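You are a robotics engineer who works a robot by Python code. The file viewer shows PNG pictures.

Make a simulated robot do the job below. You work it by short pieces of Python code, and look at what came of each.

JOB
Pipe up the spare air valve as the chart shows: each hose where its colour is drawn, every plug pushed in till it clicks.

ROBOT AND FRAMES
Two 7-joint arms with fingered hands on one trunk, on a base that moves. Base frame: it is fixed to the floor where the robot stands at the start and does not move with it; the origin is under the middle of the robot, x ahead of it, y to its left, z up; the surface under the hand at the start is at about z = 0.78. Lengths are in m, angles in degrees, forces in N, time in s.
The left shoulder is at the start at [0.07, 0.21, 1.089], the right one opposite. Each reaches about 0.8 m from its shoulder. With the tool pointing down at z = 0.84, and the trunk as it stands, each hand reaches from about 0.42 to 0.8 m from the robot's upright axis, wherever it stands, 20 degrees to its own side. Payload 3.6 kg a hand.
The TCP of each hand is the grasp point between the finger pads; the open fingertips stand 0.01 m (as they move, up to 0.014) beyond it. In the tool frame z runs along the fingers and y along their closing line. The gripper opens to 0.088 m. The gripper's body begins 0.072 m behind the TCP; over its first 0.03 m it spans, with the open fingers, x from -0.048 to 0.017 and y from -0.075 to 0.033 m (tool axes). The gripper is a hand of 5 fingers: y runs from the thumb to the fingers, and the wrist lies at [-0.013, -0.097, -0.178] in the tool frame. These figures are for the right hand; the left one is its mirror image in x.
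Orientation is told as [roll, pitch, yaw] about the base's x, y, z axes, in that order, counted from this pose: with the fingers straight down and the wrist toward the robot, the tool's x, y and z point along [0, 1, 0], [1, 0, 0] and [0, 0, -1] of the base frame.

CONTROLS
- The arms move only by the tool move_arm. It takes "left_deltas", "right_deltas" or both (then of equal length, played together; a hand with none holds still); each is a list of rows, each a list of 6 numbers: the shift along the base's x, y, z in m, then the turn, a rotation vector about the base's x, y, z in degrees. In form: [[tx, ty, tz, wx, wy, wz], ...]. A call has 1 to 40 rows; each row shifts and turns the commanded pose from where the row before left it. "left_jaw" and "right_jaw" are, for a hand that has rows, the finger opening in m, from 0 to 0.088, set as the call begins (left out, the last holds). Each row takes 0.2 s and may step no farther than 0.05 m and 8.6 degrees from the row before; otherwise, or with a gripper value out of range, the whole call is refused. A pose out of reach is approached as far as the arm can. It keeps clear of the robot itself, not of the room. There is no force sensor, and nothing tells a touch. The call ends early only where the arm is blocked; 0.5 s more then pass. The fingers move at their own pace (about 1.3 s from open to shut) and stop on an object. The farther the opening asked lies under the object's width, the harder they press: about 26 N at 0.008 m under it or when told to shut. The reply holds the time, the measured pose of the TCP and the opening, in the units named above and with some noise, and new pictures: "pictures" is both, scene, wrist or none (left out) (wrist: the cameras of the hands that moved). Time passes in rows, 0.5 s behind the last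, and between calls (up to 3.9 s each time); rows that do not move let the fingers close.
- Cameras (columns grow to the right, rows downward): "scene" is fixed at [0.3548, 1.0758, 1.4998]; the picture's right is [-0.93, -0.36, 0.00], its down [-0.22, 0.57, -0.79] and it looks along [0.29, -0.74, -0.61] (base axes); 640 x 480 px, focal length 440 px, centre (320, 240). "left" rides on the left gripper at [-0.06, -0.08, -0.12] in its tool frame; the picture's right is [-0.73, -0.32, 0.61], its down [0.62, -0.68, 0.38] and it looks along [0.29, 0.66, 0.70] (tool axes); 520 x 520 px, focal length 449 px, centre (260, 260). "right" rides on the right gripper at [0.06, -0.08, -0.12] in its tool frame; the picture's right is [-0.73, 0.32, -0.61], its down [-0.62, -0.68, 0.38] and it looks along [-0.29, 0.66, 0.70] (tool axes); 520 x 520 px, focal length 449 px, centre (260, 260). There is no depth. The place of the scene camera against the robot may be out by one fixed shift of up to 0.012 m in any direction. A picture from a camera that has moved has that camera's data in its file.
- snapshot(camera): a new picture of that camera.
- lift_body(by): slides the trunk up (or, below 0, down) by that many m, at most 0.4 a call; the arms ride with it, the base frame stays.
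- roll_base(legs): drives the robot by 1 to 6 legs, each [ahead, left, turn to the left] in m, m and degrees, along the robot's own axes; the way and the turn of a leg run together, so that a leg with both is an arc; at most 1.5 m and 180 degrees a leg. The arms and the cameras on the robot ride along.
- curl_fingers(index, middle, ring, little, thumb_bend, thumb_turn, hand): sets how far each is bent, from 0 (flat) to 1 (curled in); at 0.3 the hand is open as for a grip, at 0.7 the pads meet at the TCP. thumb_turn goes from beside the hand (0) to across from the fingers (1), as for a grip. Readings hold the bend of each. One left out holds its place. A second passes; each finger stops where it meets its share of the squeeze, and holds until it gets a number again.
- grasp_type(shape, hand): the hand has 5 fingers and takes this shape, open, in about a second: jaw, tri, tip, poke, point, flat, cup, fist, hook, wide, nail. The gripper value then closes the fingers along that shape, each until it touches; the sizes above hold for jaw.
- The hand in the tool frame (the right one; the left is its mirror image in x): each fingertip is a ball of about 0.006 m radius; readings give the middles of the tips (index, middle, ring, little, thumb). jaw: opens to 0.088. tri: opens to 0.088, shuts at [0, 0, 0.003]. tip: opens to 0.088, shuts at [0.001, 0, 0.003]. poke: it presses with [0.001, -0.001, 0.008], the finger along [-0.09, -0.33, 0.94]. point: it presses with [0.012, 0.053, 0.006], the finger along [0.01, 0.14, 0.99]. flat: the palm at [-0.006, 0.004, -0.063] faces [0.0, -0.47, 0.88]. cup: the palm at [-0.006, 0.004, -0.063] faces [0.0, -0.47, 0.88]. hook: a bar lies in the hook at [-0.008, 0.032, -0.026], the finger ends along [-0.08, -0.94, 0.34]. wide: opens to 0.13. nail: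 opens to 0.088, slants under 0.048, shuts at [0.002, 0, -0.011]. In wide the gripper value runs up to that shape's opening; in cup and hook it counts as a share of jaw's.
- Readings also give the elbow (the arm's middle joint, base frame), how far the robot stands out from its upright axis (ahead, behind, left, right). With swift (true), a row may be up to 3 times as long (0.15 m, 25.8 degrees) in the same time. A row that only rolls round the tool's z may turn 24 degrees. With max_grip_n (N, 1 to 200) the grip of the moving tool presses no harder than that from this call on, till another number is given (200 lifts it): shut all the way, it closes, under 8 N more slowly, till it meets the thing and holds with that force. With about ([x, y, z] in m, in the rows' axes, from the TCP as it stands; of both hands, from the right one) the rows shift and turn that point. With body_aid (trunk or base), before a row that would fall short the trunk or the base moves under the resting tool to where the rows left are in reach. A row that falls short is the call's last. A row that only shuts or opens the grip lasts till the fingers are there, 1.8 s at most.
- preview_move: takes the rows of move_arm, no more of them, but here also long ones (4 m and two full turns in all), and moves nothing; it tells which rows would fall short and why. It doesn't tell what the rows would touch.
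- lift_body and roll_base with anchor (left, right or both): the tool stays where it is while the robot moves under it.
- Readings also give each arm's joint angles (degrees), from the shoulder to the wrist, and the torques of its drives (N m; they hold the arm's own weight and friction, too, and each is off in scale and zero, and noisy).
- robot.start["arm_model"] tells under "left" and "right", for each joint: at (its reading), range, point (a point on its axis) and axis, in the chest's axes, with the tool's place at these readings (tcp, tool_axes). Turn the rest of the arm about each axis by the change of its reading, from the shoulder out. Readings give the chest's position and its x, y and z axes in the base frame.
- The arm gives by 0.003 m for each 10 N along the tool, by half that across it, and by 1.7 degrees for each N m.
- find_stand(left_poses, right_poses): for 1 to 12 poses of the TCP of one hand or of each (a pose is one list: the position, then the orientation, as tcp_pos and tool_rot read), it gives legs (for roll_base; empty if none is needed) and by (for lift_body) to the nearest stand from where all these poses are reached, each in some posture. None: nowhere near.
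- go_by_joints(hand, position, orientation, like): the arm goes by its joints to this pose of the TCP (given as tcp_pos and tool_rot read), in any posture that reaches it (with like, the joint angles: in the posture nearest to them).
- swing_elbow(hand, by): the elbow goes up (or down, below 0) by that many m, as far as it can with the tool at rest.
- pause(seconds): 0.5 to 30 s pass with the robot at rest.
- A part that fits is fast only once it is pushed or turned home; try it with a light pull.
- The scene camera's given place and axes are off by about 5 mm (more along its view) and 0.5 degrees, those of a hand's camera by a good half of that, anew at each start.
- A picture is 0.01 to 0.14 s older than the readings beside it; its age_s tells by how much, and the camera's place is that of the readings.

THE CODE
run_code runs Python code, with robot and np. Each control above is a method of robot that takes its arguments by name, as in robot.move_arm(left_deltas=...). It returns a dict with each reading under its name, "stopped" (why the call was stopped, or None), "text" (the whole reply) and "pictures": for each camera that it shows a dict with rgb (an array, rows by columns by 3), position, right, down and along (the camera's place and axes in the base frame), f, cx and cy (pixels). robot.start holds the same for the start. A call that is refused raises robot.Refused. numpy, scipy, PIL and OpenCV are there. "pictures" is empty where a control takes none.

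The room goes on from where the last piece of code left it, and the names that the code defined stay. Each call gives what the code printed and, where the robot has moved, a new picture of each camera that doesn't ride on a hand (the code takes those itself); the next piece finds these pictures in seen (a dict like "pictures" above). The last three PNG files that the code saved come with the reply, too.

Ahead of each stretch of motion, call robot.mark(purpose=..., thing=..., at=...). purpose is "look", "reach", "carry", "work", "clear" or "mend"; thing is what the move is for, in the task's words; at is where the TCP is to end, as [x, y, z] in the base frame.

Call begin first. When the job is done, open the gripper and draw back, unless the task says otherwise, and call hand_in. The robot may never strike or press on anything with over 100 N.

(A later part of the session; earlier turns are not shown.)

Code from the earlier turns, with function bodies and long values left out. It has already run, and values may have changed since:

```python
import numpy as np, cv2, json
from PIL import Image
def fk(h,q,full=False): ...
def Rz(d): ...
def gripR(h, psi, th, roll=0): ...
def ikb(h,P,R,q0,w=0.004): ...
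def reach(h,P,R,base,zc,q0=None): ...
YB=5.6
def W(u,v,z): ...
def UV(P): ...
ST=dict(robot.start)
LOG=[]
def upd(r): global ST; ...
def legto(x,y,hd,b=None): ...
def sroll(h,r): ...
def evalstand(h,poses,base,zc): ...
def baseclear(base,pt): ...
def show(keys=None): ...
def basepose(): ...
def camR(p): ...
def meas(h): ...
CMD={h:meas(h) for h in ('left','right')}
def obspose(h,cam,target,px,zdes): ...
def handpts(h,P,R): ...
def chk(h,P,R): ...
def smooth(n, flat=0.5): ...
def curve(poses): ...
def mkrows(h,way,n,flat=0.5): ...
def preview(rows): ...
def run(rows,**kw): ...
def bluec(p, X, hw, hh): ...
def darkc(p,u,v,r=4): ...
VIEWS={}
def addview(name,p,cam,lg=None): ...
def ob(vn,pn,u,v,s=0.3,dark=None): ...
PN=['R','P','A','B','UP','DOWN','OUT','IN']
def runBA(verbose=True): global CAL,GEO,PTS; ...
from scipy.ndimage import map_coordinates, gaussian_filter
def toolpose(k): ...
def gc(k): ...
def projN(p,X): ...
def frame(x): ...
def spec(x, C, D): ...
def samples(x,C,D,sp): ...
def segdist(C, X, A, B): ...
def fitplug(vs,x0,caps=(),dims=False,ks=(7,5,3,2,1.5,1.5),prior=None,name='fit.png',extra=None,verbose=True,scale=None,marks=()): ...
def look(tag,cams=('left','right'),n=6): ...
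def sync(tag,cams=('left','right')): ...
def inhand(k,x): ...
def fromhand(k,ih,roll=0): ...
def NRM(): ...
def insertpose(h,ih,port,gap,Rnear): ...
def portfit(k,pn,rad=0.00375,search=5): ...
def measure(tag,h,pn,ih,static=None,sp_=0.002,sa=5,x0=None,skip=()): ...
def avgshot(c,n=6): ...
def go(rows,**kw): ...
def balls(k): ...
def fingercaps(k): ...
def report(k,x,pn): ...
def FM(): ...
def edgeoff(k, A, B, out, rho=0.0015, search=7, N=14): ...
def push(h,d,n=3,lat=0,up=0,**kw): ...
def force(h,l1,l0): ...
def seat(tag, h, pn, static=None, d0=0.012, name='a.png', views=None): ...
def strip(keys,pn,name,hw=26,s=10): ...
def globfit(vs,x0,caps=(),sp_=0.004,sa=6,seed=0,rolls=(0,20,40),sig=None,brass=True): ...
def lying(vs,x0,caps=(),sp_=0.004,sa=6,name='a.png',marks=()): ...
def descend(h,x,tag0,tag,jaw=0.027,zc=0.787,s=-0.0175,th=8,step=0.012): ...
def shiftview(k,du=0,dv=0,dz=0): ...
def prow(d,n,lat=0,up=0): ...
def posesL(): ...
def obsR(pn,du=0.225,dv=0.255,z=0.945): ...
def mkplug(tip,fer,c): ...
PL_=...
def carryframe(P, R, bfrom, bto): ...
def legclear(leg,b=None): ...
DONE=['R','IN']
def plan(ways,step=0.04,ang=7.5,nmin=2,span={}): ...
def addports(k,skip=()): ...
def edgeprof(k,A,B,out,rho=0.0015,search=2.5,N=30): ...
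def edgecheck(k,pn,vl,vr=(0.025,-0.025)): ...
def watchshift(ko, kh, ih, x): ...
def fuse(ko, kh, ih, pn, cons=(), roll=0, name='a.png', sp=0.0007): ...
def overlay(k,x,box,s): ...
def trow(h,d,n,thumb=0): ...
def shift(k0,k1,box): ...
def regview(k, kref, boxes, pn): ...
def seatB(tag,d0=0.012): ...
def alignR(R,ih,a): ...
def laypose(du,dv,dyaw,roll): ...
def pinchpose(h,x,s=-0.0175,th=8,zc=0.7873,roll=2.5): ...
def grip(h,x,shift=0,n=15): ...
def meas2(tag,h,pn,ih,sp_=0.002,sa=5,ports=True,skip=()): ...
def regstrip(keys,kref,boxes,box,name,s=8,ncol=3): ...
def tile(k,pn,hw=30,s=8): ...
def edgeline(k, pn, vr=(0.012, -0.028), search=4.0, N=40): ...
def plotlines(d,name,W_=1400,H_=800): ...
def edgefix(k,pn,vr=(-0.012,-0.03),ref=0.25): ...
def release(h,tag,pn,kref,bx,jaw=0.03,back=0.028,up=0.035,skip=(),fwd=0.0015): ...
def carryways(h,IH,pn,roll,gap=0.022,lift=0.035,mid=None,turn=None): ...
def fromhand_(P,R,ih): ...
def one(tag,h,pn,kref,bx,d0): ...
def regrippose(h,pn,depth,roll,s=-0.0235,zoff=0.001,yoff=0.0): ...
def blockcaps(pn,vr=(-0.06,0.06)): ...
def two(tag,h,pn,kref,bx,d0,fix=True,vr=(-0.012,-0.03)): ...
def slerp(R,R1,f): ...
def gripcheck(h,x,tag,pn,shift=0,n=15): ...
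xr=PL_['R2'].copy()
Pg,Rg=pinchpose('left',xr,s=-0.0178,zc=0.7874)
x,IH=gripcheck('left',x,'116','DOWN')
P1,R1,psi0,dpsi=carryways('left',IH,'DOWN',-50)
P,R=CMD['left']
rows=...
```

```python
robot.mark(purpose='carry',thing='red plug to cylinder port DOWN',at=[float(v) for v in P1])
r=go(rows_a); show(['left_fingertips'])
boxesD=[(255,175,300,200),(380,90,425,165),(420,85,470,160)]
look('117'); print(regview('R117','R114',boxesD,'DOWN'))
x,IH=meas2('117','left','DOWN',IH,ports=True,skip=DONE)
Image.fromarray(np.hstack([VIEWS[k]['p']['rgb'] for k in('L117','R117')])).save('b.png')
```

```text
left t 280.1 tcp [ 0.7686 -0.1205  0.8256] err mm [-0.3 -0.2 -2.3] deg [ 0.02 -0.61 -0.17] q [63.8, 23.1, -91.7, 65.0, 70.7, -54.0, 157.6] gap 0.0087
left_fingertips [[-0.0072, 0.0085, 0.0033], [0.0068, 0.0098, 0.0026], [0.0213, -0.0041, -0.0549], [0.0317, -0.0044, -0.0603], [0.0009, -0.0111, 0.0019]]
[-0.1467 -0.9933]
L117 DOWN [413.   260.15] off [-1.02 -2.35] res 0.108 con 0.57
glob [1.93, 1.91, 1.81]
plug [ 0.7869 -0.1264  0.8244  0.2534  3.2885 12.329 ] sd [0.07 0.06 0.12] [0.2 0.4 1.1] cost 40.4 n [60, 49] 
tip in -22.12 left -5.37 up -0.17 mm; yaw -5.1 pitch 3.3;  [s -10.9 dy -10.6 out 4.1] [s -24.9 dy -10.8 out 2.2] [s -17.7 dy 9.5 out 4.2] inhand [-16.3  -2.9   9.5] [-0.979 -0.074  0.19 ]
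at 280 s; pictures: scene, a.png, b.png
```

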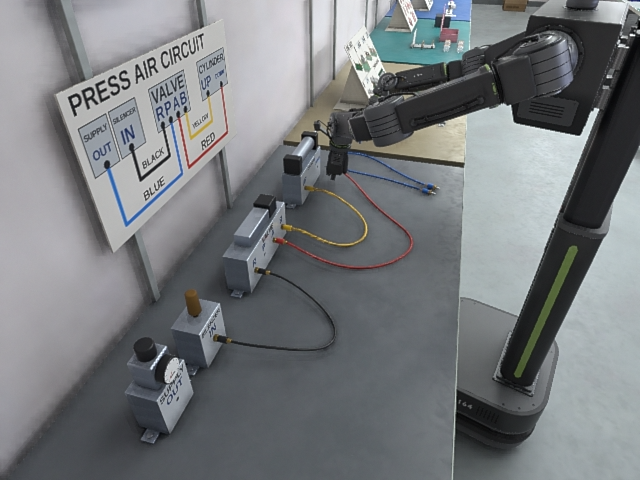

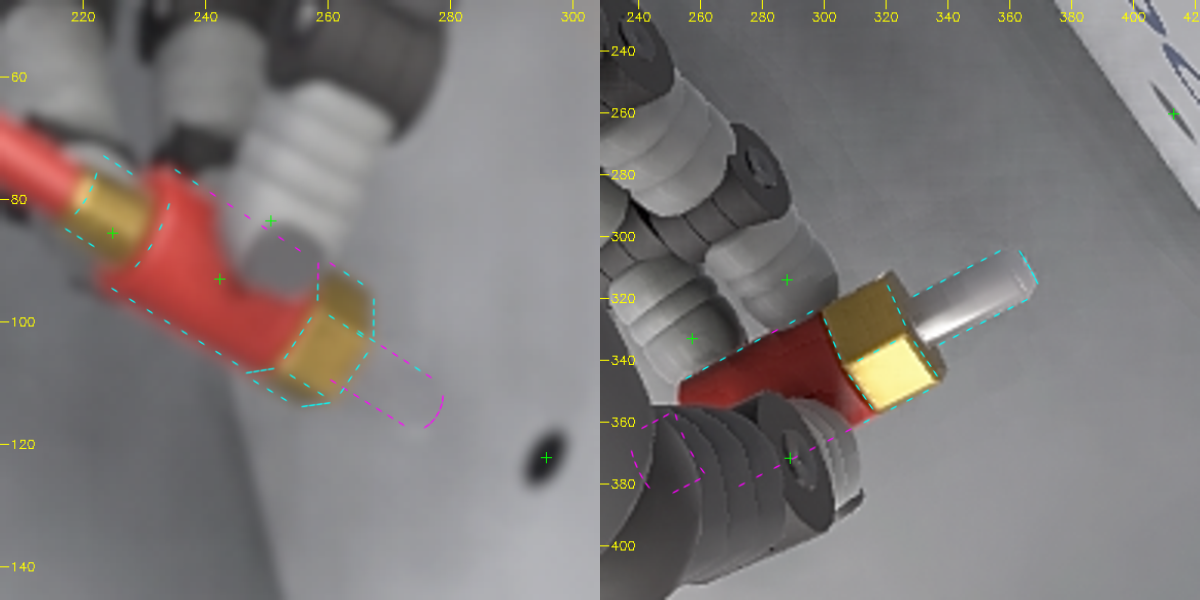

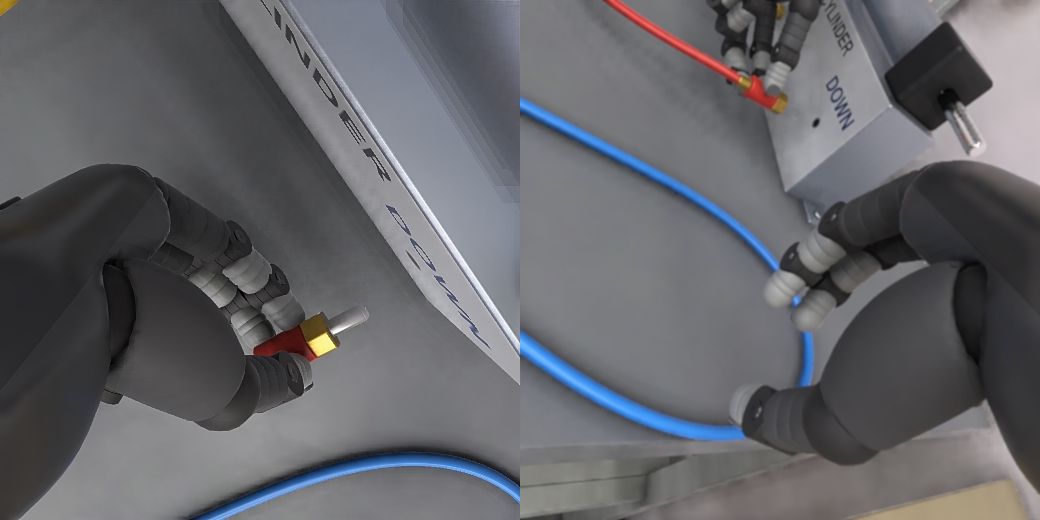

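```python
boxesD=[(255,175,300,200),(318,105,350,135)]
sync('117',('left',))
P1,R1=insertpose('left',IH,'DOWN',0.002,CMD['left'][1])
robot.mark(purpose='work',thing='red plug into cylinder port DOWN',at=[float(v) for v in P1+NRM()*0.016])
r=go(plan({'left':[(P1,R1)]},step=0.011,ang=5))
look('118'); print([shift('R114','R118',b) for b in boxesD]); print(regview('R118','R114',boxesD,'DOWN'))
x,IH=meas2('118','left','DOWN',IH,ports=False,sp_=0.001,sa=2); show(['left_fingertips'])
```

```text
left t 281.0 tcp [ 0.7888 -0.1174  0.8287] err mm [ 0.7 -1.   0.5] deg [-0.35  0.27 -0.  ] q [63.9, 20.1, -89.1, 56.9, 75.5, -56.4, 155.3] gap 0.0086
[array([-0.31, -0.91]), array([-0.29, -1.05])]
[-0.3  -0.98]
glob [1.92, 1.89, 1.81]
plug [ 0.8073 -0.1209  0.8258  5.8143 -0.6036 11.6974] sd [0.05 0.06 0.1 ] [0.2 0.2 1.1] cost 42.3 n [56, 50] 
tip in -1.27 left -0.36 up 0.29 mm; yaw 0.5 pitch -0.6;  [s -10.9 dy -10.7 out 3.9] [s -24.9 dy -11.1 out 2.0] [s -17.9 dy 9.4 out 4.0] inhand [-16.5  -2.9   9.3] [-0.98  -0.065  0.188]
left_fingertips [[-0.0072, 0.0085, 0.0033], [0.0068, 0.0098, 0.0026], [0.0213, -0.0041, -0.0549], [0.0317, -0.0044, -0.0603], [0.0009, -0.0111, 0.0019]]
at 281 s; pictures: scene, a.png
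```

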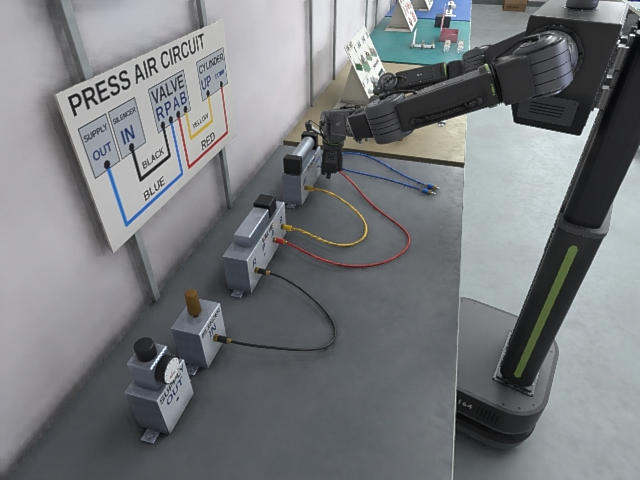

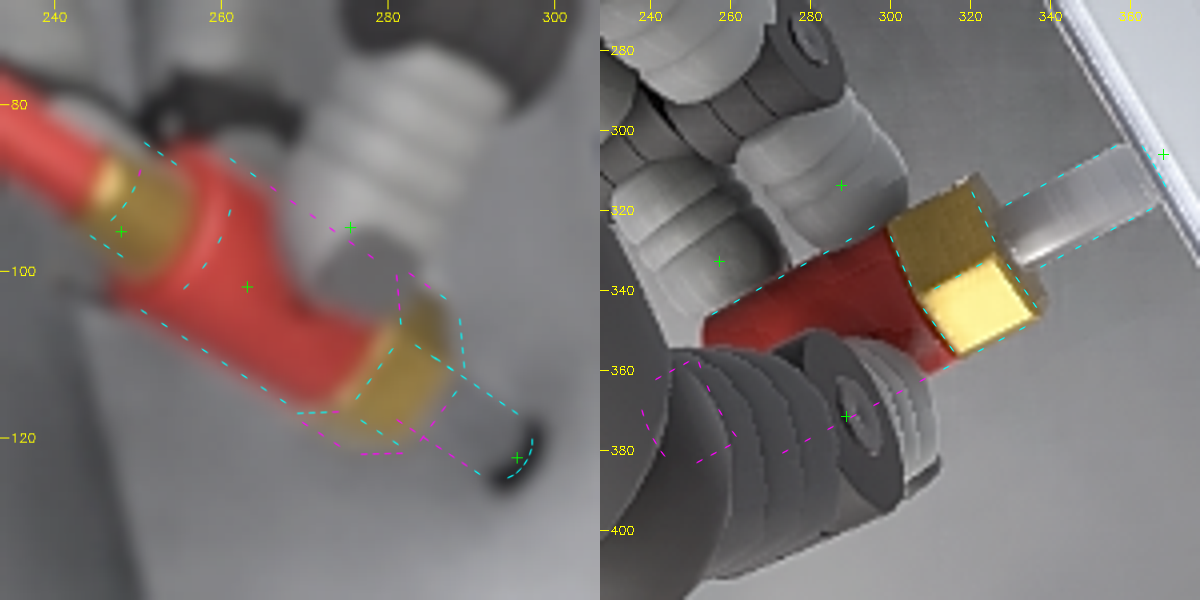

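```python
F0=LOG[-1]
r=run({'left':prow(0.0015,1,0.0002,-0.0002)+prow(0.0085,3)}); show(['left_fingertips'])
x,ih=one('119','left','DOWN','R114',boxesD,0.004)
```

```text
left t 282.2 tcp [ 0.7965 -0.1153  0.8284] err mm [-1.5 -0.   0.4] deg [-0.37  0.33 -0.08] q [64.0, 18.6, -88.2, 53.0, 76.8, -56.6, 152.3] gap 0.0093
left_fingertips [[-0.0077, 0.0077, 0.0023], [0.0079, 0.0094, 0.0018], [0.0213, -0.0041, -0.0549], [0.0317, -0.0044, -0.0603], [0.0009, -0.0111, 0.0019]]
shift [ 0.115 -0.465]
glob [0.85, 0.84, 0.83]
plug [ 0.8121 -0.1201  0.8256  6.0238 -1.5026 14.6569] sd [0.4  0.35 0.18] [0.7 0.5 2.8] cost 20.9 n [61] 
tip in 3.61 left 0.03 up -0.17 mm; yaw 0.7 pitch -1.5;  [s -7.9 dy -10.0 out 6.0] [s -23.4 dy -11.0 out 3.6] [s -15.5 dy 9.1 out 5.0] inhand [-13.7  -2.7   9.9] [-0.98  -0.05   0.193]
F [ 5.5 -1.1 -1.4] tcp [-25.5   6.1   3. ]
at 282 s; pictures: scene, a.png
```

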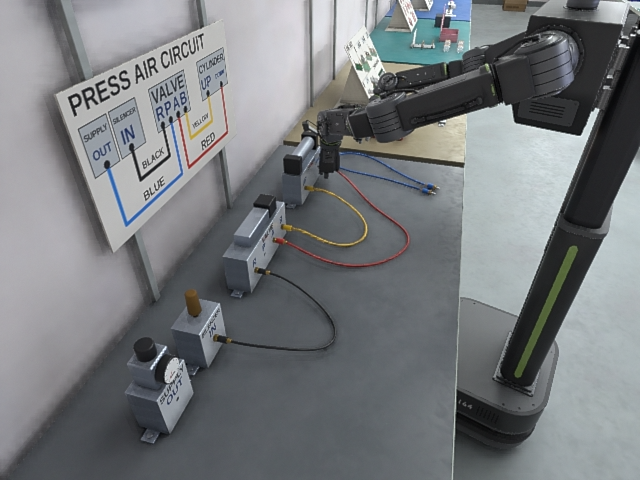

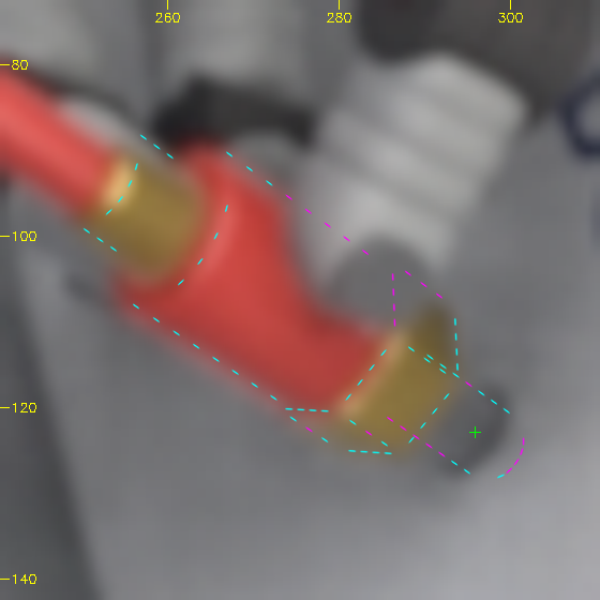

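```python
z=CMD['left'][1][:,2]
rows=(np.array(trow('left',0.0085,3,thumb=0.001))+np.outer([0.5,0.4,0.1],np.r_[z*0.0018,0,0,0])).tolist()
r=run({'left':rows+[[0.]*6]+trow('left',-0.006,2,thumb=-0.001)})
print(force('left',LOG[-1],F0).round(1)); show(['left_fingertips'])
x,ih=one('120','left','DOWN','R114',boxesD,0.009)
```

```text
left t 283.8 tcp [ 0.8019 -0.1158  0.8275] err mm [0.9 0.5 0.6] deg [-0.34  0.21 -0.03] q [63.9, 17.5, -87.6, 50.6, 77.1, -56.6, 150.8] gap 0.009
[ 3.6 -3.1 -4. ]
left_fingertips [[-0.0068, 0.0082, 0.0039], [0.0078, 0.01, 0.0033], [0.0213, -0.0041, -0.0549], [0.0317, -0.0044, -0.0603], [0.0009, -0.01, 0.0018]]
shift [-0.26  -0.105]
glob [0.81, 0.81, 0.81]
plug [ 0.8172 -0.1195  0.8251  4.7723  0.9855 12.1614] sd [0.38 0.39 0.23] [0.6 0.5 2.9] cost 21.2 n [62] 
tip in 8.76 left -0.19 up -0.10 mm; yaw -0.6 pitch 1.0;  [s -8.8 dy -10.5 out 3.5] [s -23.4 dy -10.9 out 1.4] [s -15.0 dy 8.3 out 4.5] inhand [-13.7  -3.2   9. ] [-0.978 -0.097  0.184]
F [ 3.6 -3.1 -4. ] tcp [-20.2   5.1   2.1]
at 284 s; pictures: scene, a.png
```

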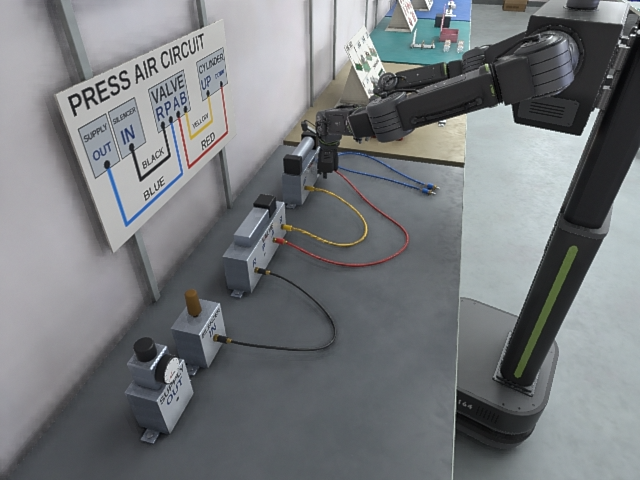

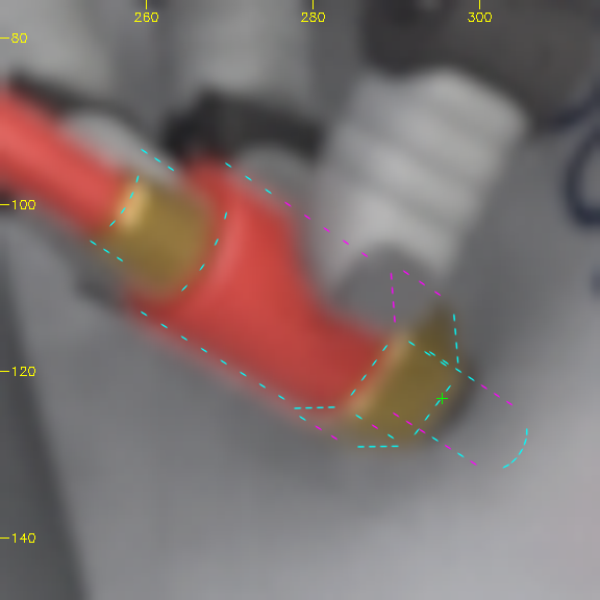

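```python
Pg,Rg=regrippose('left','DOWN',0.0088,-50,s=-0.0233,zoff=0.0012); print((FM().T@(Pg-PTS['DOWN'])*1e3).round(1))
robot.mark(purpose='work',thing='red plug in cylinder port DOWN: take it further back to press it home',at=[float(v) for v in Pg])
rows=plan({'left':[(Pg,Rg)]},step=0.008,ang=5); rows['left']=[[0.]*6]+rows['left']
r=go(rows,left_jaw=0.021); show(['left_fingertips'])
x,ih=two('121','left','DOWN','R114',boxesD,0.009,vr=(-0.012,-0.028))
```

```text
[-28.7   0.9   0.8]
left t 285.8 tcp [ 0.7941 -0.1212  0.8262] err mm [ 0.3 -0.5  0. ] deg [-0.32  0.16  0.15] q [64.7, 18.5, -90.5, 53.3, 78.1, -54.7, 148.1] gap 0.0234
left_fingertips [[-0.0075, 0.0162, 0.0033], [0.0063, 0.0157, 0.0033], [0.0213, -0.0063, -0.0469], [0.0312, -0.0072, -0.052], [0.0004, -0.017, 0.0019]]
shift [-0.07  -0.305] edge 1.05
glob [2.0, 1.97, 1.86]
tip in 9.02 left 0.90 up -0.17 mm; yaw 1.9 pitch 0.7;  [s -16.6 dy -15.7 out -0.6] [s -30.3 dy -15.3 out -2.1] [s -24.8 dy 17.4 out -0.1] inhand [-24.2   0.6   4.4] [-0.994  0.007  0.107]
F [-0.  -0.4 -1.3] tcp [-28.4   0.4   0.8]
at 286 s; pictures: scene, a.png
```

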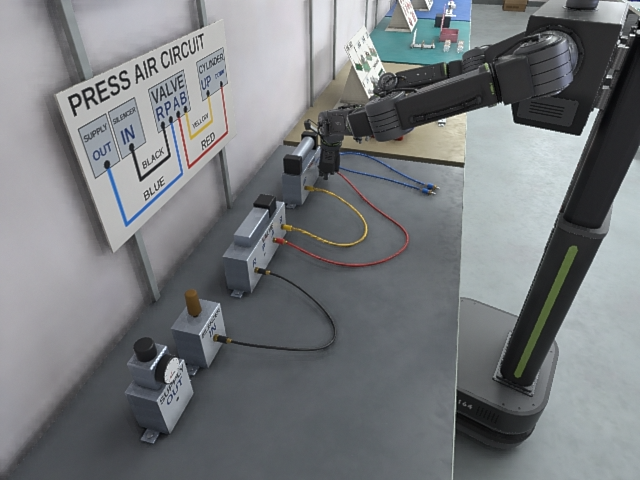

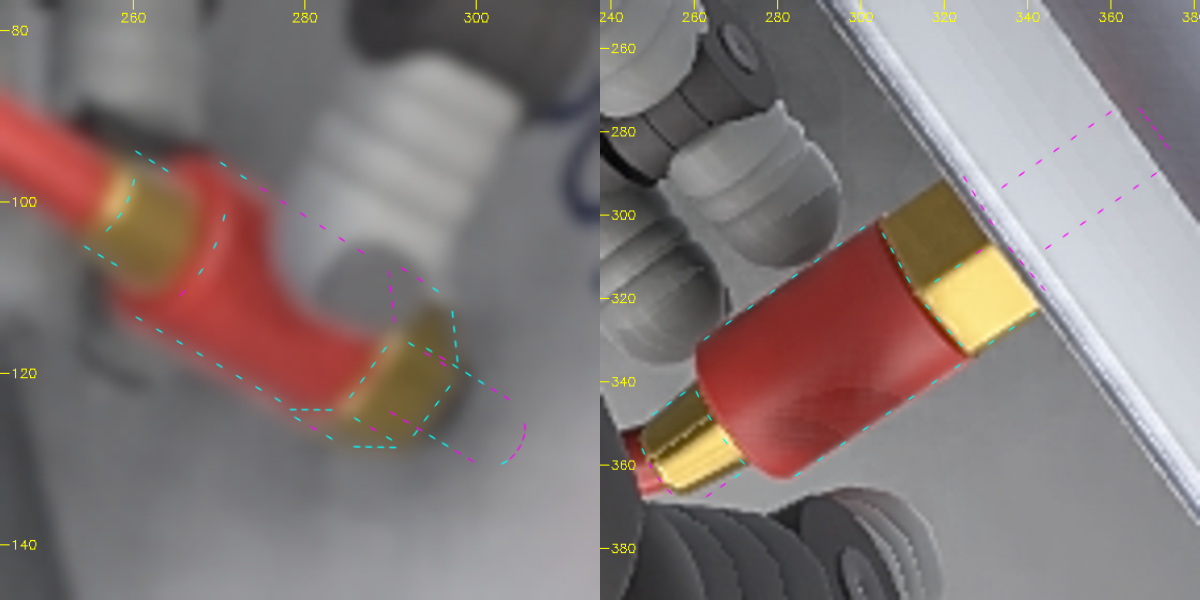

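```python
F0=LOG[-1]
r=run({'left':[[0.]*6]},left_jaw=0.0,max_grip_n=26); show(['left_fingertips']); print(force('left',LOG[-1],F0).round(1))
robot.mark(purpose='work',thing='red plug in cylinder port DOWN: press till it clicks',at=[float(v) for v in CMD['left'][0]+NRM()*0.0185])
r=run({'left':trow('left',0.0185,6,thumb=0.002)}); show(['left_fingertips'])
x,ih=two('122','left','DOWN','R114',boxesD,0.014,vr=(-0.012,-0.028))
```

```text
left t 287.5 tcp [ 0.7941 -0.1211  0.8264] err mm [ 0.3 -0.4  0.2] deg [-0.32  0.16  0.25] q [64.7, 18.5, -90.5, 53.3, 78.1, -54.7, 148.1] gap 0.0104
left_fingertips [[-0.0067, 0.0127, 0.0028], [0.0078, 0.0092, 0.0034], [0.021, -0.0059, -0.0513], [0.0295, -0.007, -0.0568], [-0.0003, -0.0088, 0.0008]]
[0.5 0.  0. ]
left t 289.3 tcp [ 0.803  -0.1203  0.8257] err mm [-9.4 -0.  -2. ] deg [-0.13  1.21  0.12] q [64.4, 14.6, -88.4, 44.3, 81.2, -56.1, 141.3] gap 0.0075
left_fingertips [[-0.0095, 0.0112, 0.0029], [0.01, 0.0093, 0.0028], [0.0217, -0.0038, -0.0548], [0.0308, -0.005, -0.0591], [0.0034, -0.0082, 0.0017]]
shift [0.335 2.86 ] edge -4.0
glob [1.57, 1.55, 1.54]
tip in 13.83 left 0.69 up -0.28 mm; yaw 1.1 pitch 1.1;  [s -7.1 dy -10.4 out -0.5] [s -26.4 dy -8.1 out -2.3] [s -19.6 dy 9.3 out -0.5] inhand [-16.4   0.6   3.1] [-0.995 -0.021  0.101]
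F [30.7 -4.3  2.5] tcp [-19.5   0.5   0.3]
at 289 s; pictures: scene, a.png
```

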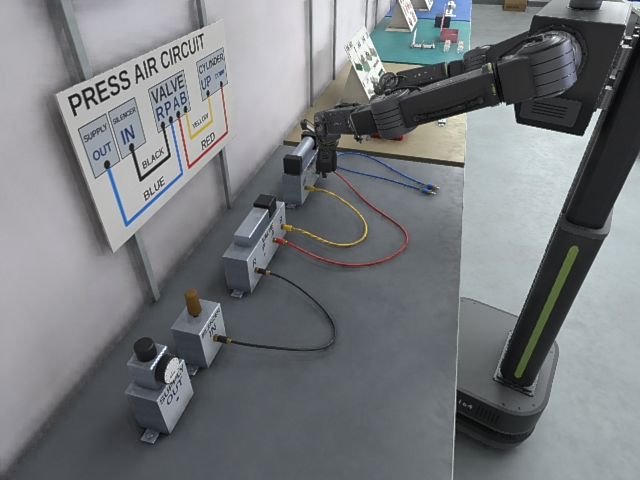

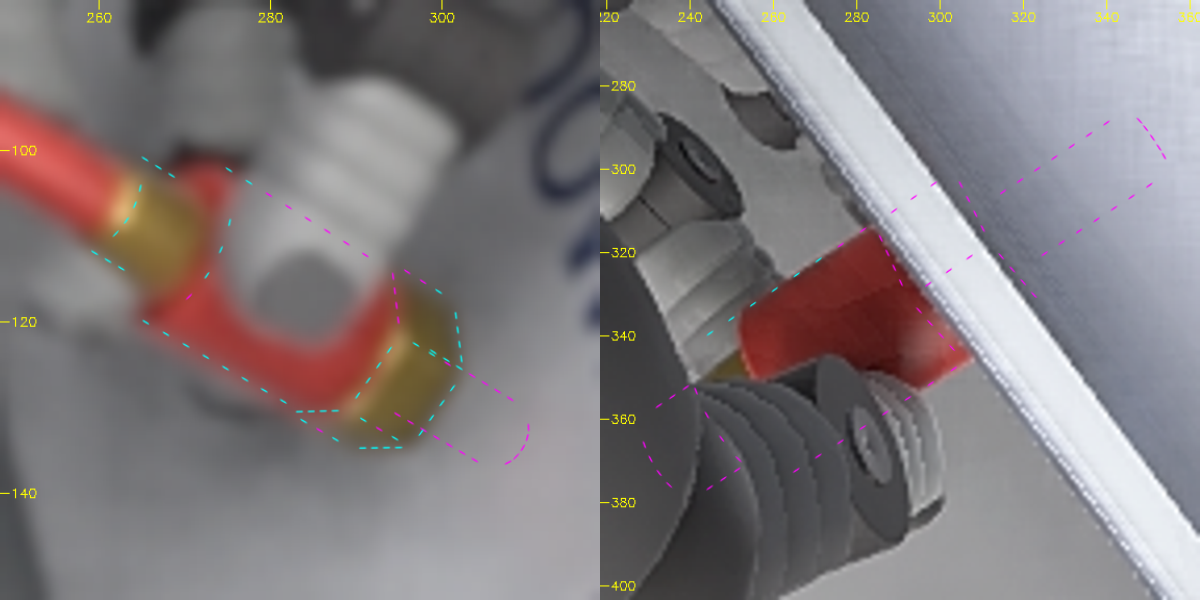

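```python
robot.mark(purpose='work',thing='red plug in cylinder port DOWN: light pull check',at=[float(v) for v in CMD['left'][0]-NRM()*0.0155])
r=run({'left':trow('left',-0.0158,5,thumb=-0.002)})
x,ih=one('123','left','DOWN','R114',boxesD,0.014)
assert (x[:3]-PTS['DOWN'])@NRM()>-0.0012
r=run({'left':trow('left',0.0025,1)})
DONE.append('DOWN'); release('left','124','DOWN','R114',boxesD,skip=PN,back=0.024)
Image.fromarray(np.hstack([tile('L113','A',30,10),tile('L124','DOWN',30,10)])).save('b.png'); Image.fromarray(VIEWS['L124']['p']['rgb']).save('c.png')
```

```text
left t 290.6 tcp [ 0.799  -0.1208  0.826 ] err mm [ 2.5 -0.3 -0.2] deg [-0.32  0.22  0.57] q [64.4, 17.8, -89.4, 51.4, 78.2, -55.1, 146.8] gap 0.0068
shift [-0.495 -1.295]
glob [0.87, 0.86, 0.85]
plug [ 0.8217 -0.1191  0.8253  5.6261  1.3505  9.8284] sd [0.33 0.32 0.2 ] [0.6 0.5 3. ] cost 17.9 n [56] 
tip in 13.26 left 0.03 up 0.18 mm; yaw 0.3 pitch 1.4;  [s -11.5 dy -10.6 out -0.6] [s -31.6 dy -6.8 out -1.6] [s -22.4 dy 8.7 out 0.8] inhand [-22.1  -0.1   4.6] [-0.992 -0.023  0.124]
F [-3.4 -1.7 -1.5] tcp [-23.5   0.4   0.6]
left t 291.2 tcp [ 0.7991 -0.1208  0.8259] err mm [ 0.1 -0.6 -0.3] deg [-0.32  0.16  0.35] q [64.3, 17.4, -89.2, 50.5, 78.4, -55.1, 146.0] gap 0.0067
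left t 293.5 tcp [ 0.7691 -0.0963  0.8475] err mm [ 1.3  0.2 -1. ] deg [-0.31  0.1   0.22] q [65.8, 28.1, -91.6, 70.0, 74.4, -56.3, 156.5] gap 0.0316
glob [1.89, 1.86, 1.81]
plug [ 0.8237 -0.118   0.8249  4.116   2.5013  7.0668] sd [0.06 0.15 0.23] [0.4 0.6 1.6] cost 57.0 n [63, 56] 
tip in 15.37 left 0.60 up 0.08 mm; yaw -1.2 pitch 2.5;  [s -45.4 dy -19.1 out 33.1] [s -59.9 dy -19.1 out 31.9] [s -49.7 dy 24.7 out 33.4] inhand [-46.9  -0.4  42.6] [-0.99  -0.051  0.13 ]
cam [-10.  77. 167.]
at 294 s; pictures: scene, a.png, b.png, c.png
```

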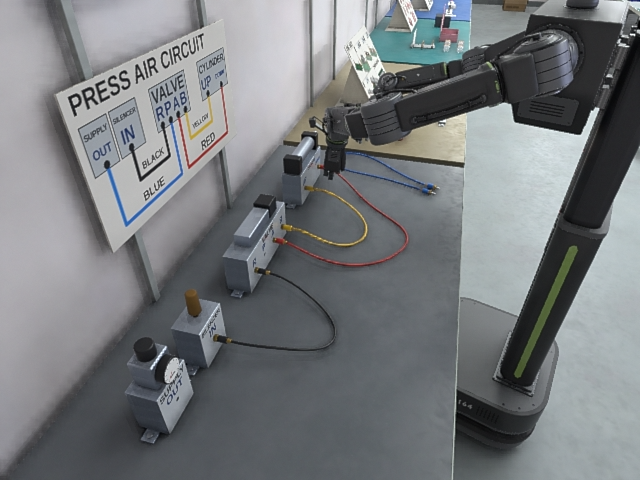

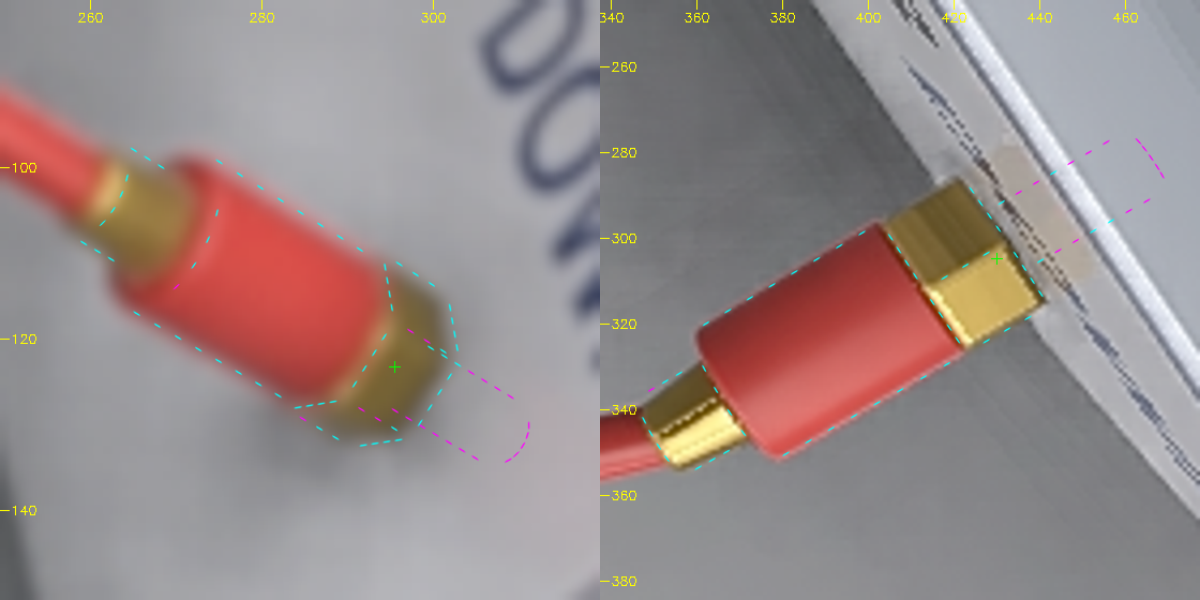

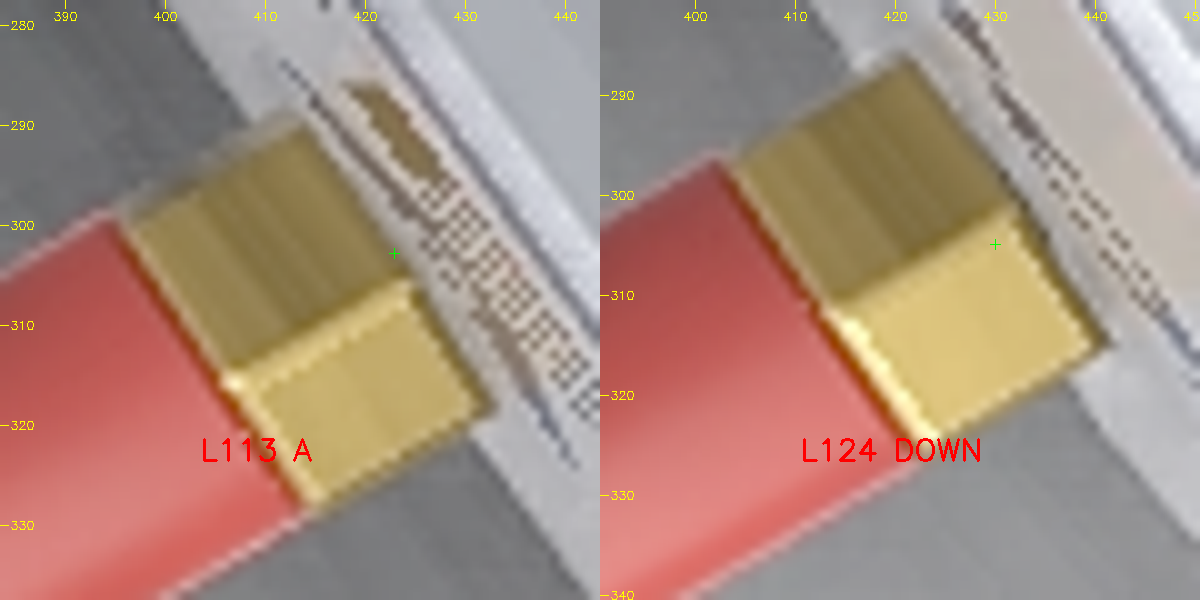

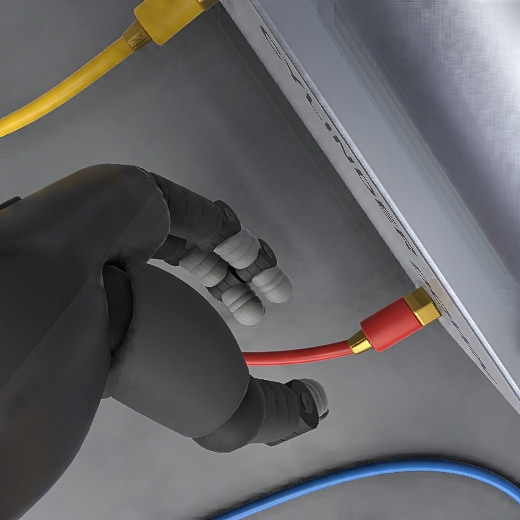

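```python
def prof(k,pn,z,vr,search=4.0,N=40):
    c=gc(k); im=c['rgb'].astype(float).mean(2); O=PTS[pn]; F=FM(); ss=np.arange(-search,search+.01,0.05)*1e-3; pr=[]
    for v in np.linspace(*vr,N):
        Q=projN(c,O+np.outer(ss,F[:,0])+F@[0,v,z])
        if Q.min()<1 or Q.max()>518: continue
        pr.append(map_coordinates(im,[Q[:,1],Q[:,0]],order=3,mode='nearest'))
    return ss*1e3,np.median(pr,0)
cases=[('L91','B'),('L102','UP'),('L113','A'),('L124','DOWN'),('L74','B'),('L51','B')]
plotlines({k:prof(k,pn,0.055,(0.012,0.028)) for k,pn in cases},'a.png',1400,600)
for k,pn in cases:
    s,p=prof(k,pn,-0.0435,(0.012,0.028)); g=gaussian_filter(p,3,order=1,mode='nearest'); eb=s[g.argmax()]
    s,p=prof(k,pn,0.055,(0.012,0.028)); g=gaussian_filter(p,3,order=1,mode='nearest'); m=np.abs(s)<3; et=s[m][g[m].argmax()]
    caps=fingercaps(k); x0=np.r_[PTS[pn],GEO[1],0,0]
    gg=globfit([k],x0,caps=caps,sig=[0.001,0.001,0.0002,3,1]); gg[2]=PTS[pn][2]; xs=fitplug([k],gg,caps=caps,name=None,ks=(2,1.5),prior=[.02,.02,.0002,20,1,60],verbose=False)
    d=FM().T@(xs[:3]-PTS[pn])*1e3
    print(k,pn,'bottom',round(eb,2),'top',round(et,2),'nut',d.round(2),'rel',round(d[0]-(eb*55+et*43.5)/98.5,2),xs[3:].round(1))
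```

```text
glob [1.04, 1.0, 0.99]
L91 B bottom 0.35 top 0.95 nut [-0.    0.19  0.05] rel -0.62 [ 4.6 -0.   4. ]
glob [1.01, 0.97, 0.94]
L102 UP bottom 0.9 top -2.95 nut [ 0.78 -0.63 -1.61] rel 1.58 [ 4.2  0.3 23.3]
glob [1.02, 1.0, 0.97]
L113 A bottom 0.1 top 0.75 nut [-0.12  0.    0.01] rel -0.51 [ 4.2  0.1 40. ]
glob [1.01, 0.98, 0.95]
L124 DOWN bottom 1.75 top 2.25 nut [ 1.31  1.   -0.02] rel -0.66 [3.7 1.  6. ]
glob [1.07, 1.03, 1.0]
L74 B bottom 0.3 top 0.9 nut [-1.12  0.24 -2.11] rel -1.69 [ 7.   0.5 17.1]
glob [1.02, 0.97, 0.97]
L51 B bottom 0.4 top 0.9 nut [-1.04  0.48 -0.14] rel -1.66 [ 5.6  0.  18.9]
at 294 s; pictures: a.png
```

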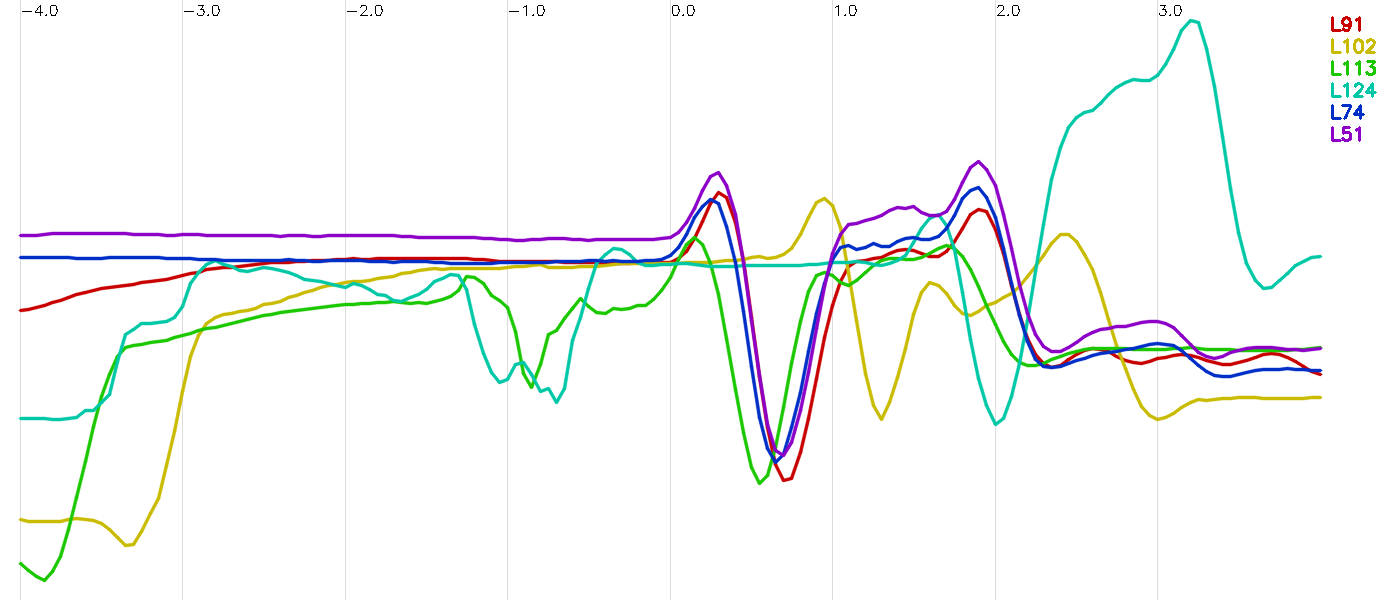

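```python
show()
for i,l in enumerate(LOG):
    if i and np.abs(np.array(l['robot x, y, heading'])-LOG[i-1]['robot x, y, heading']).max()>0.01 and 'robot x, y, heading' in l: 
        if np.abs(np.array(l['robot x, y, heading'])-LOG[i-1]['robot x, y, heading'])[:2].max()>0.01: print(i,l['time_s'],l['robot x, y, heading'],l['chest position'],l['stands out'])
for i in(14,19,26,30): print(i,LOG[i]['right_joint angles'],LOG[i]['right_tool_rot'],LOG[i]['left_joint angles'],LOG[i]['left_elbow'],LOG[i]['stands out'])
print({h:[j['range'] for j in robot.start['arm_model'][h]['joints']] if 'joints' in robot.start['arm_model'][h] else robot.start['arm_model'][h] for h in('right',)})
```

```text
time_s 293.5
left_tcp_pos [0.7691, -0.0963, 0.8475]
left_tool_rot [-7.8, 50.3, 95.7]
right_tcp_pos [0.7313, -0.3227, 0.8446]
right_tool_rot [-1.9, -10.1, 64.0]
left_joint angles [65.8, 28.1, -91.6, 70.0, 74.4, -56.3, 156.5]
right_joint angles [54.3, 27.1, -66.3, 49.8, -70.2, 52.1, 101.5]
left_elbow [0.5442, 0.1818, 1.1384]
right_elbow [0.4016, -0.4564, 1.1009]
robot x, y, heading [0.1609, -0.0804, -10.7]
chest position [0.1645, -0.0819, 1.2559]
stands out [0.657, 0.267, 0.396, 0.398]
2 9.7 [0.1046, 0.5424, 23.4] [0.1069, 0.5409, 1.3346] [0.614, 0.267, 0.568, 0.466]
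36 99.2 [0.1609, -0.0805, -10.7] [0.1617, -0.0798, 1.3011] [0.525, 0.267, 0.338, 0.483]
14 [64.5, 22.2, -119.6, 43.6, 71.1, -73.1, 155.7] [7.9, 0.1, -90.2] [64.8, 1.5, -112.8, 56.6, 123.5, -11.9, -54.0] [0.3436, 0.8532, 1.1658] [0.631, 0.267, 0.273, 0.395]
19 [69.7, 48.5, -111.8, 66.8, 79.2, -51.7, 143.5] [7.5, 29.8, -87.6] [65.2, 1.6, -113.1, 57.0, 123.6, -11.7, -53.6] [0.3456, 0.8559, 1.1651] [0.598, 0.267, 0.272, 0.494]
26 [62.1, 17.4, -125.4, 96.4, 9.8, -67.9, 131.8] [7.9, -0.4, 15.4] [57.7, 23.9, -90.6, 54.4, 130.6, -34.2, -83.8] [0.2747, 0.9505, 1.1444] [0.621, 0.267, 0.373, 0.35]
30 [57.3, 30.0, -86.5, 60.4, 68.0, -54.4, 151.4] [10.0, 44.6, -86.3] [57.8, 24.0, -90.6, 54.5, 130.6, -34.2, -83.8] [0.2735, 0.9504, 1.1456] [0.641, 0.267, 0.372, 0.405]
{'right': {'at': [126.64, 37.74, -98.92, 95.21, 88.79, -80.91, 57.63], 'range': [[-66.0, 170.0], [-23.0, 147.0], [-147.0, 147.0], [2.0, 144.0], [-164.0, 164.0], [-81.0, 81.0], [-172.0, 172.0]], 'point': [[0.0672, -0.143, 0.0002], [0.0672, -0.2109, 0.0002], [0.1255, -0.2672, 0.0438], [0.2783, -0.376, 0.1523], [0.3463, -0.314, 0.1848], [0.4488, -0.149, 0.2233], [0.482, -0.149, 0.1795]], 'axis': [[0.0, -1.0, -0.0006], [0.5989, 0.0004, -0.8008], [0.6333, -0.6124, 0.4732], [-0.5156, 0.1222, 0.8481], [0.5173, 0.8335, 0.1944], [0.672, -0.5362, 0.5108], [0.605, -0.0002, -0.7962]], 'slides': [False, False, False, False, False, False, False], 'tcp': [0.5464, -0.1364, 0.0458], 'tool_axes': [[0.0009, 1.0, 0.0004], [1.0, -0.0009, 0.004], [0.004, 0.0004, -1.0]]}}
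at 294 s; pictures: none, as the robot has not moved
```

```python
addview('S6',avgshot('scene'),'scene')
print(PL_['B1'],PL_['B2'])
IHR=(np.array([0.0175,-0.001,0.006]),np.array([0.988,0,0.15]))
def obsL(pn,du=0.215,dv=0.245,z=0.945):
    p=UV(PTS[pn]); return obspose('left',W(p[0]-du,p[1]+dv,z),PTS[pn],(230,125),[0,0,-1])
pb1=pinchpose('right',PL_['B1'],s=-0.0178,zc=0.7874); pb2=pinchpose('right',PL_['B2'],s=-0.0178,zc=0.7874)
insP=lambda ro:insertpose('right',IHR,'P',-0.02,gripR('right',GEO[1],8,ro))
def bs(u,v,hd): p=W(u,v,0); return np.array([p[0],p[1],hd+YB])
import time; t0=time.time()
for v in(0.15,0.25,0.35):
  for hd in(-20,0,20):
    for zc in(1.25,):
        b=bs(0.17,v,hd)
        print(v,hd,zc,evalstand('right',[pb1,pb2,insP(25),insP(35)],b,zc),evalstand('left',[obsL('P')],b,zc),round(time.time()-t0))
```

```text
[  0.4552  -0.1505   0.789  171.196    1.       0.    ] [  0.4483  -0.1888   0.789  171.0863   1.       0.    ]
0.15 -20 1.25 [np.float64(21.663322551898872), np.float64(26.188171708183262), -1, -1] [np.float64(50.81204619743531)] 0
0.15 0 1.25 [np.float64(41.07162154718253), np.float64(38.209431300174295), -1, -1] [np.float64(46.990968915779845)] 1
0.15 20 1.25 [np.float64(45.85651577524885), np.float64(39.75025698463667), np.float64(7.710923931224897), np.float64(8.351286890429947)] [np.float64(32.913895684113356)] 1
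0.25 -20 1.25 [np.float64(20.007218375063736), np.float64(14.55823334990096), -1, -1] [np.float64(48.41648154986018)] 2
0.25 0 1.25 [np.float64(25.58325938777257), np.float64(20.19416423094524), -1, -1] [np.float64(29.602134020532958)] 2
0.25 20 1.25 [np.float64(27.083791849081805), np.float64(19.24332472470219), np.float64(10.942869907593675), np.float64(15.278391530921851)] [np.float64(29.469923451440238)] 2
0.35 -20 1.25 [-1, -1, -1, -1] [np.float64(41.86171059815098)] 3
0.35 0 1.25 [np.float64(5.158528226528944), -1, np.float64(12.231330416843605), np.float64(14.533245582377745)] [np.float64(56.10153777178769)] 3
0.35 20 1.25 [np.float64(1.3420404018642529), -1, np.float64(14.957193360483927), np.float64(19.142293365360622)] [np.float64(36.71991243033097)] 4
at 294 s; pictures: none, as the robot has not moved
```

```python
b0=basepose(); b1=bs(0.17,0.255,20); leg=legto(*b1); print(leg,legclear(leg))
sync('124',('left',)); CMD['right']=meas('right'); CMD['left']=meas('left')
def arcbase(b,leg,s):
    t=np.radians(leg[2])*s+1e-9; V=np.array([[np.sin(t),-(1-np.cos(t))],[1-np.cos(t),np.sin(t)]])/t
    return np.r_[b[:2]+Rz(b[2])[:2,:2]@V@(np.array(leg[:2])*s),b[2]+leg[2]*s]
Pw,Rw=W(0.56,-0.27,0.885),gripR('right',162,8,-2)
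q=np.array(ST['right_joint angles'])
for s in np.linspace(0,1,6):
    q,e,mg,el=reach('right',Pw,Rw,arcbase(b0,leg,s),1.255,q0=q); print(round(s,1),q.round(0),round(e,4),round(mg),UV(el).round(2))
for nm,(P,R) in dict(b1=pb1,P=insP(25)).items():
    q2,e,mg,el=reach('right',P,R,b1,1.255,q0=q); print(nm,q2.round(0),round(e,4),round(mg),UV(el).round(2))
Pl,Rl=W(0.68,-0.10,0.96),gripR('left',-80,0,0)
P,R=CMD['left']; Pr,Rr=CMD['right']
rows=plan({'left':[(P+[-0.03,0.012,0.05],slerp(R,Rl,0.3)),(Pl,Rl)],'right':[(Pw,Rw)]}); print(len(rows['left']))
print(robot.preview_move(left_deltas=rows['left'],right_deltas=rows['right'])['text'])
print(handpts('left',Pl,Rl)); print(handpts('left',*carryframe(Pl,Rl,b1,b0))); print(handpts('left',*obsL('P'))); print(handpts('right',Pw,Rw))
```

```text
[0.0259156420573775, 0.357902810619856, 36.354814805597485] [0.307  0.0336 0.1915]
0.0 [ 59.  40. -85.  96. -86.  48. 144.] 0.0 28 [ 0.32 -0.55  1.13]
0.2 [ 61.  60. -90. 103. -74.  43. 132.] 0.0 38 [ 0.32 -0.52  1.17]
0.4 [ 46.  78. -78. 103. -62.  44. 115.] 0.0 37 [ 0.31 -0.47  1.2 ]
0.6 [ 26.  91. -66.  95. -39.  46.  90.] 0.0 35 [ 0.33 -0.39  1.24]
0.8 [  4.  99. -61.  80. -10.  54.  62.] 0.0 27 [ 0.38 -0.3   1.28]
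1.0 [  5.  94. -77.  54.   6.  72.  49.] 0.0 9 [ 0.42 -0.21  1.25]
b1 [ -8.  91. -78.  74.  16.  55.  25.] 0.0 26 [ 0.41 -0.21  1.23]
P [  75.   24. -110.   60.   77.  -68.  159.] 0.0 13 [0.6  0.08 1.17]
18
every row is in reach
left fingertips at the last pose, as now bent (base frame): [[0.708, -0.038, 0.958], [0.706, -0.023, 0.958], [0.676, -0.014, 1.007], [0.673, -0.006, 1.013], [0.664, -0.038, 0.958]]
right fingertips at the last pose, as now bent (base frame): [[0.584, -0.192, 0.886], [0.599, -0.197, 0.884], [0.609, -0.229, 0.93], [0.619, -0.233, 0.935], [0.579, -0.233, 0.885]]
{'tcp': [0.68, -0.1, 0.96], 'thumb': [0.63, -0.104, 0.959], 'index': [0.729, -0.101, 0.958], 'little': [0.725, -0.06, 0.976], 'knuck': [0.716, -0.107, 1.01], 'wrist': [0.582, -0.094, 1.138], 'cam': [0.605, -0.166, 1.08]}
{'tcp': [0.594, 0.564, 0.96], 'thumb': [0.556, 0.531, 0.959], 'index': [0.634, 0.592, 0.958], 'little': [0.607, 0.622, 0.976], 'knuck': [0.627, 0.579, 1.01], 'wrist': [0.512, 0.51, 1.138], 'cam': [0.572, 0.466, 1.08]}
{'tcp': [0.701, 0.464, 0.844], 'thumb': [0.676, 0.506, 0.834], 'index': [0.722, 0.42, 0.851], 'little': [0.754, 0.445, 0.87], 'knuck': [0.704, 0.437, 0.9], 'wrist': [0.64, 0.578, 1.001], 'cam': [0.594, 0.517, 0.945]}
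{'tcp': [0.56, -0.27, 0.885], 'thumb': [0.54, -0.316, 0.882], 'index': [0.575, -0.223, 0.885], 'little': [0.614, -0.242, 0.898], 'knuck': [0.571, -0.238, 0.937], 'wrist': [0.553, -0.379, 1.056], 'cam': [0.487, -0.33, 1.009]}
at 294 s; pictures: scene
```

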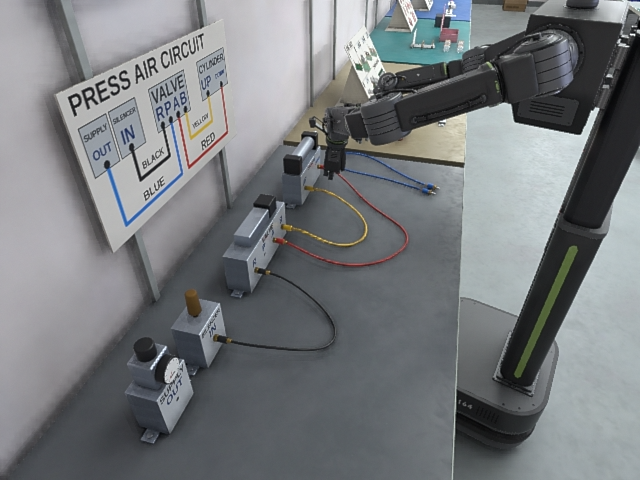

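```python
def clr(b): q=UV([b[0],b[1],0]); bb=(q[0],q[1],b[2]-YB); return round(baseclear(bb,(0.397,-0.338)),3)
print([clr(arcbase(b0,leg,s)) for s in np.linspace(0,1,11)])
bm=bs(0.15,0.03,-12); l1=legto(*bm); l2=legto(*b1,b=bm); print(l1,l2,legclear(l1),legclear(l2,bm))
for Pw in(W(0.52,-0.24,0.88),W(0.50,-0.26,0.88)):
  Rw=gripR('right',166,8,-2); q=np.array(ST['right_joint angles']); out=[]
  for b in [b0,bm]+[arcbase(bm,l2,s) for s in(.25,.5,.75,1)]:
    q,e,mg,el=reach('right',Pw,Rw,b,1.255,q0=q); out.append((round(e,4),round(mg)))
  print(out,q.round(0))
  rows=plan({'left':[(P+[-0.03,0.012,0.05],slerp(R,Rl,0.3)),(Pl,Rl)],'right':[(Pw,Rw)]})
  print(robot.preview_move(left_deltas=rows['left'],right_deltas=rows['right'])['text'].split('\n')[0])
```

```text
[np.float64(0.034), np.float64(0.039), np.float64(0.06), np.float64(0.093), np.float64(0.131), np.float64(0.174), np.float64(0.219), np.float64(0.264), np.float64(0.307), np.float64(0.347), np.float64(0.385)]
[-0.036800433905007666, 0.12230400588197357, 4.354814805597485] [0.03611403532766036, 0.2259824471387425, 32.0] [0.5899 0.0341 0.1557] [0.307  0.1234 0.1774]
[(np.float64(0.0), 24), (np.float64(0.0), 29), (np.float64(0.0), 33), (np.float64(0.0), 34), (np.float64(0.0), 31), (np.float64(0.0), 17)] [  6. 101. -83.  71.  10.  64.  40.]
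every row is in reach
[(np.float64(0.0), 25), (np.float64(0.0), 32), (np.float64(0.0), 32), (np.float64(0.0), 34), (np.float64(0.0), 28), (np.float64(0.0), 13)] [  7. 100. -89.  67.  13.  68.  36.]
every row is in reach
at 294 s; pictures: scene
```

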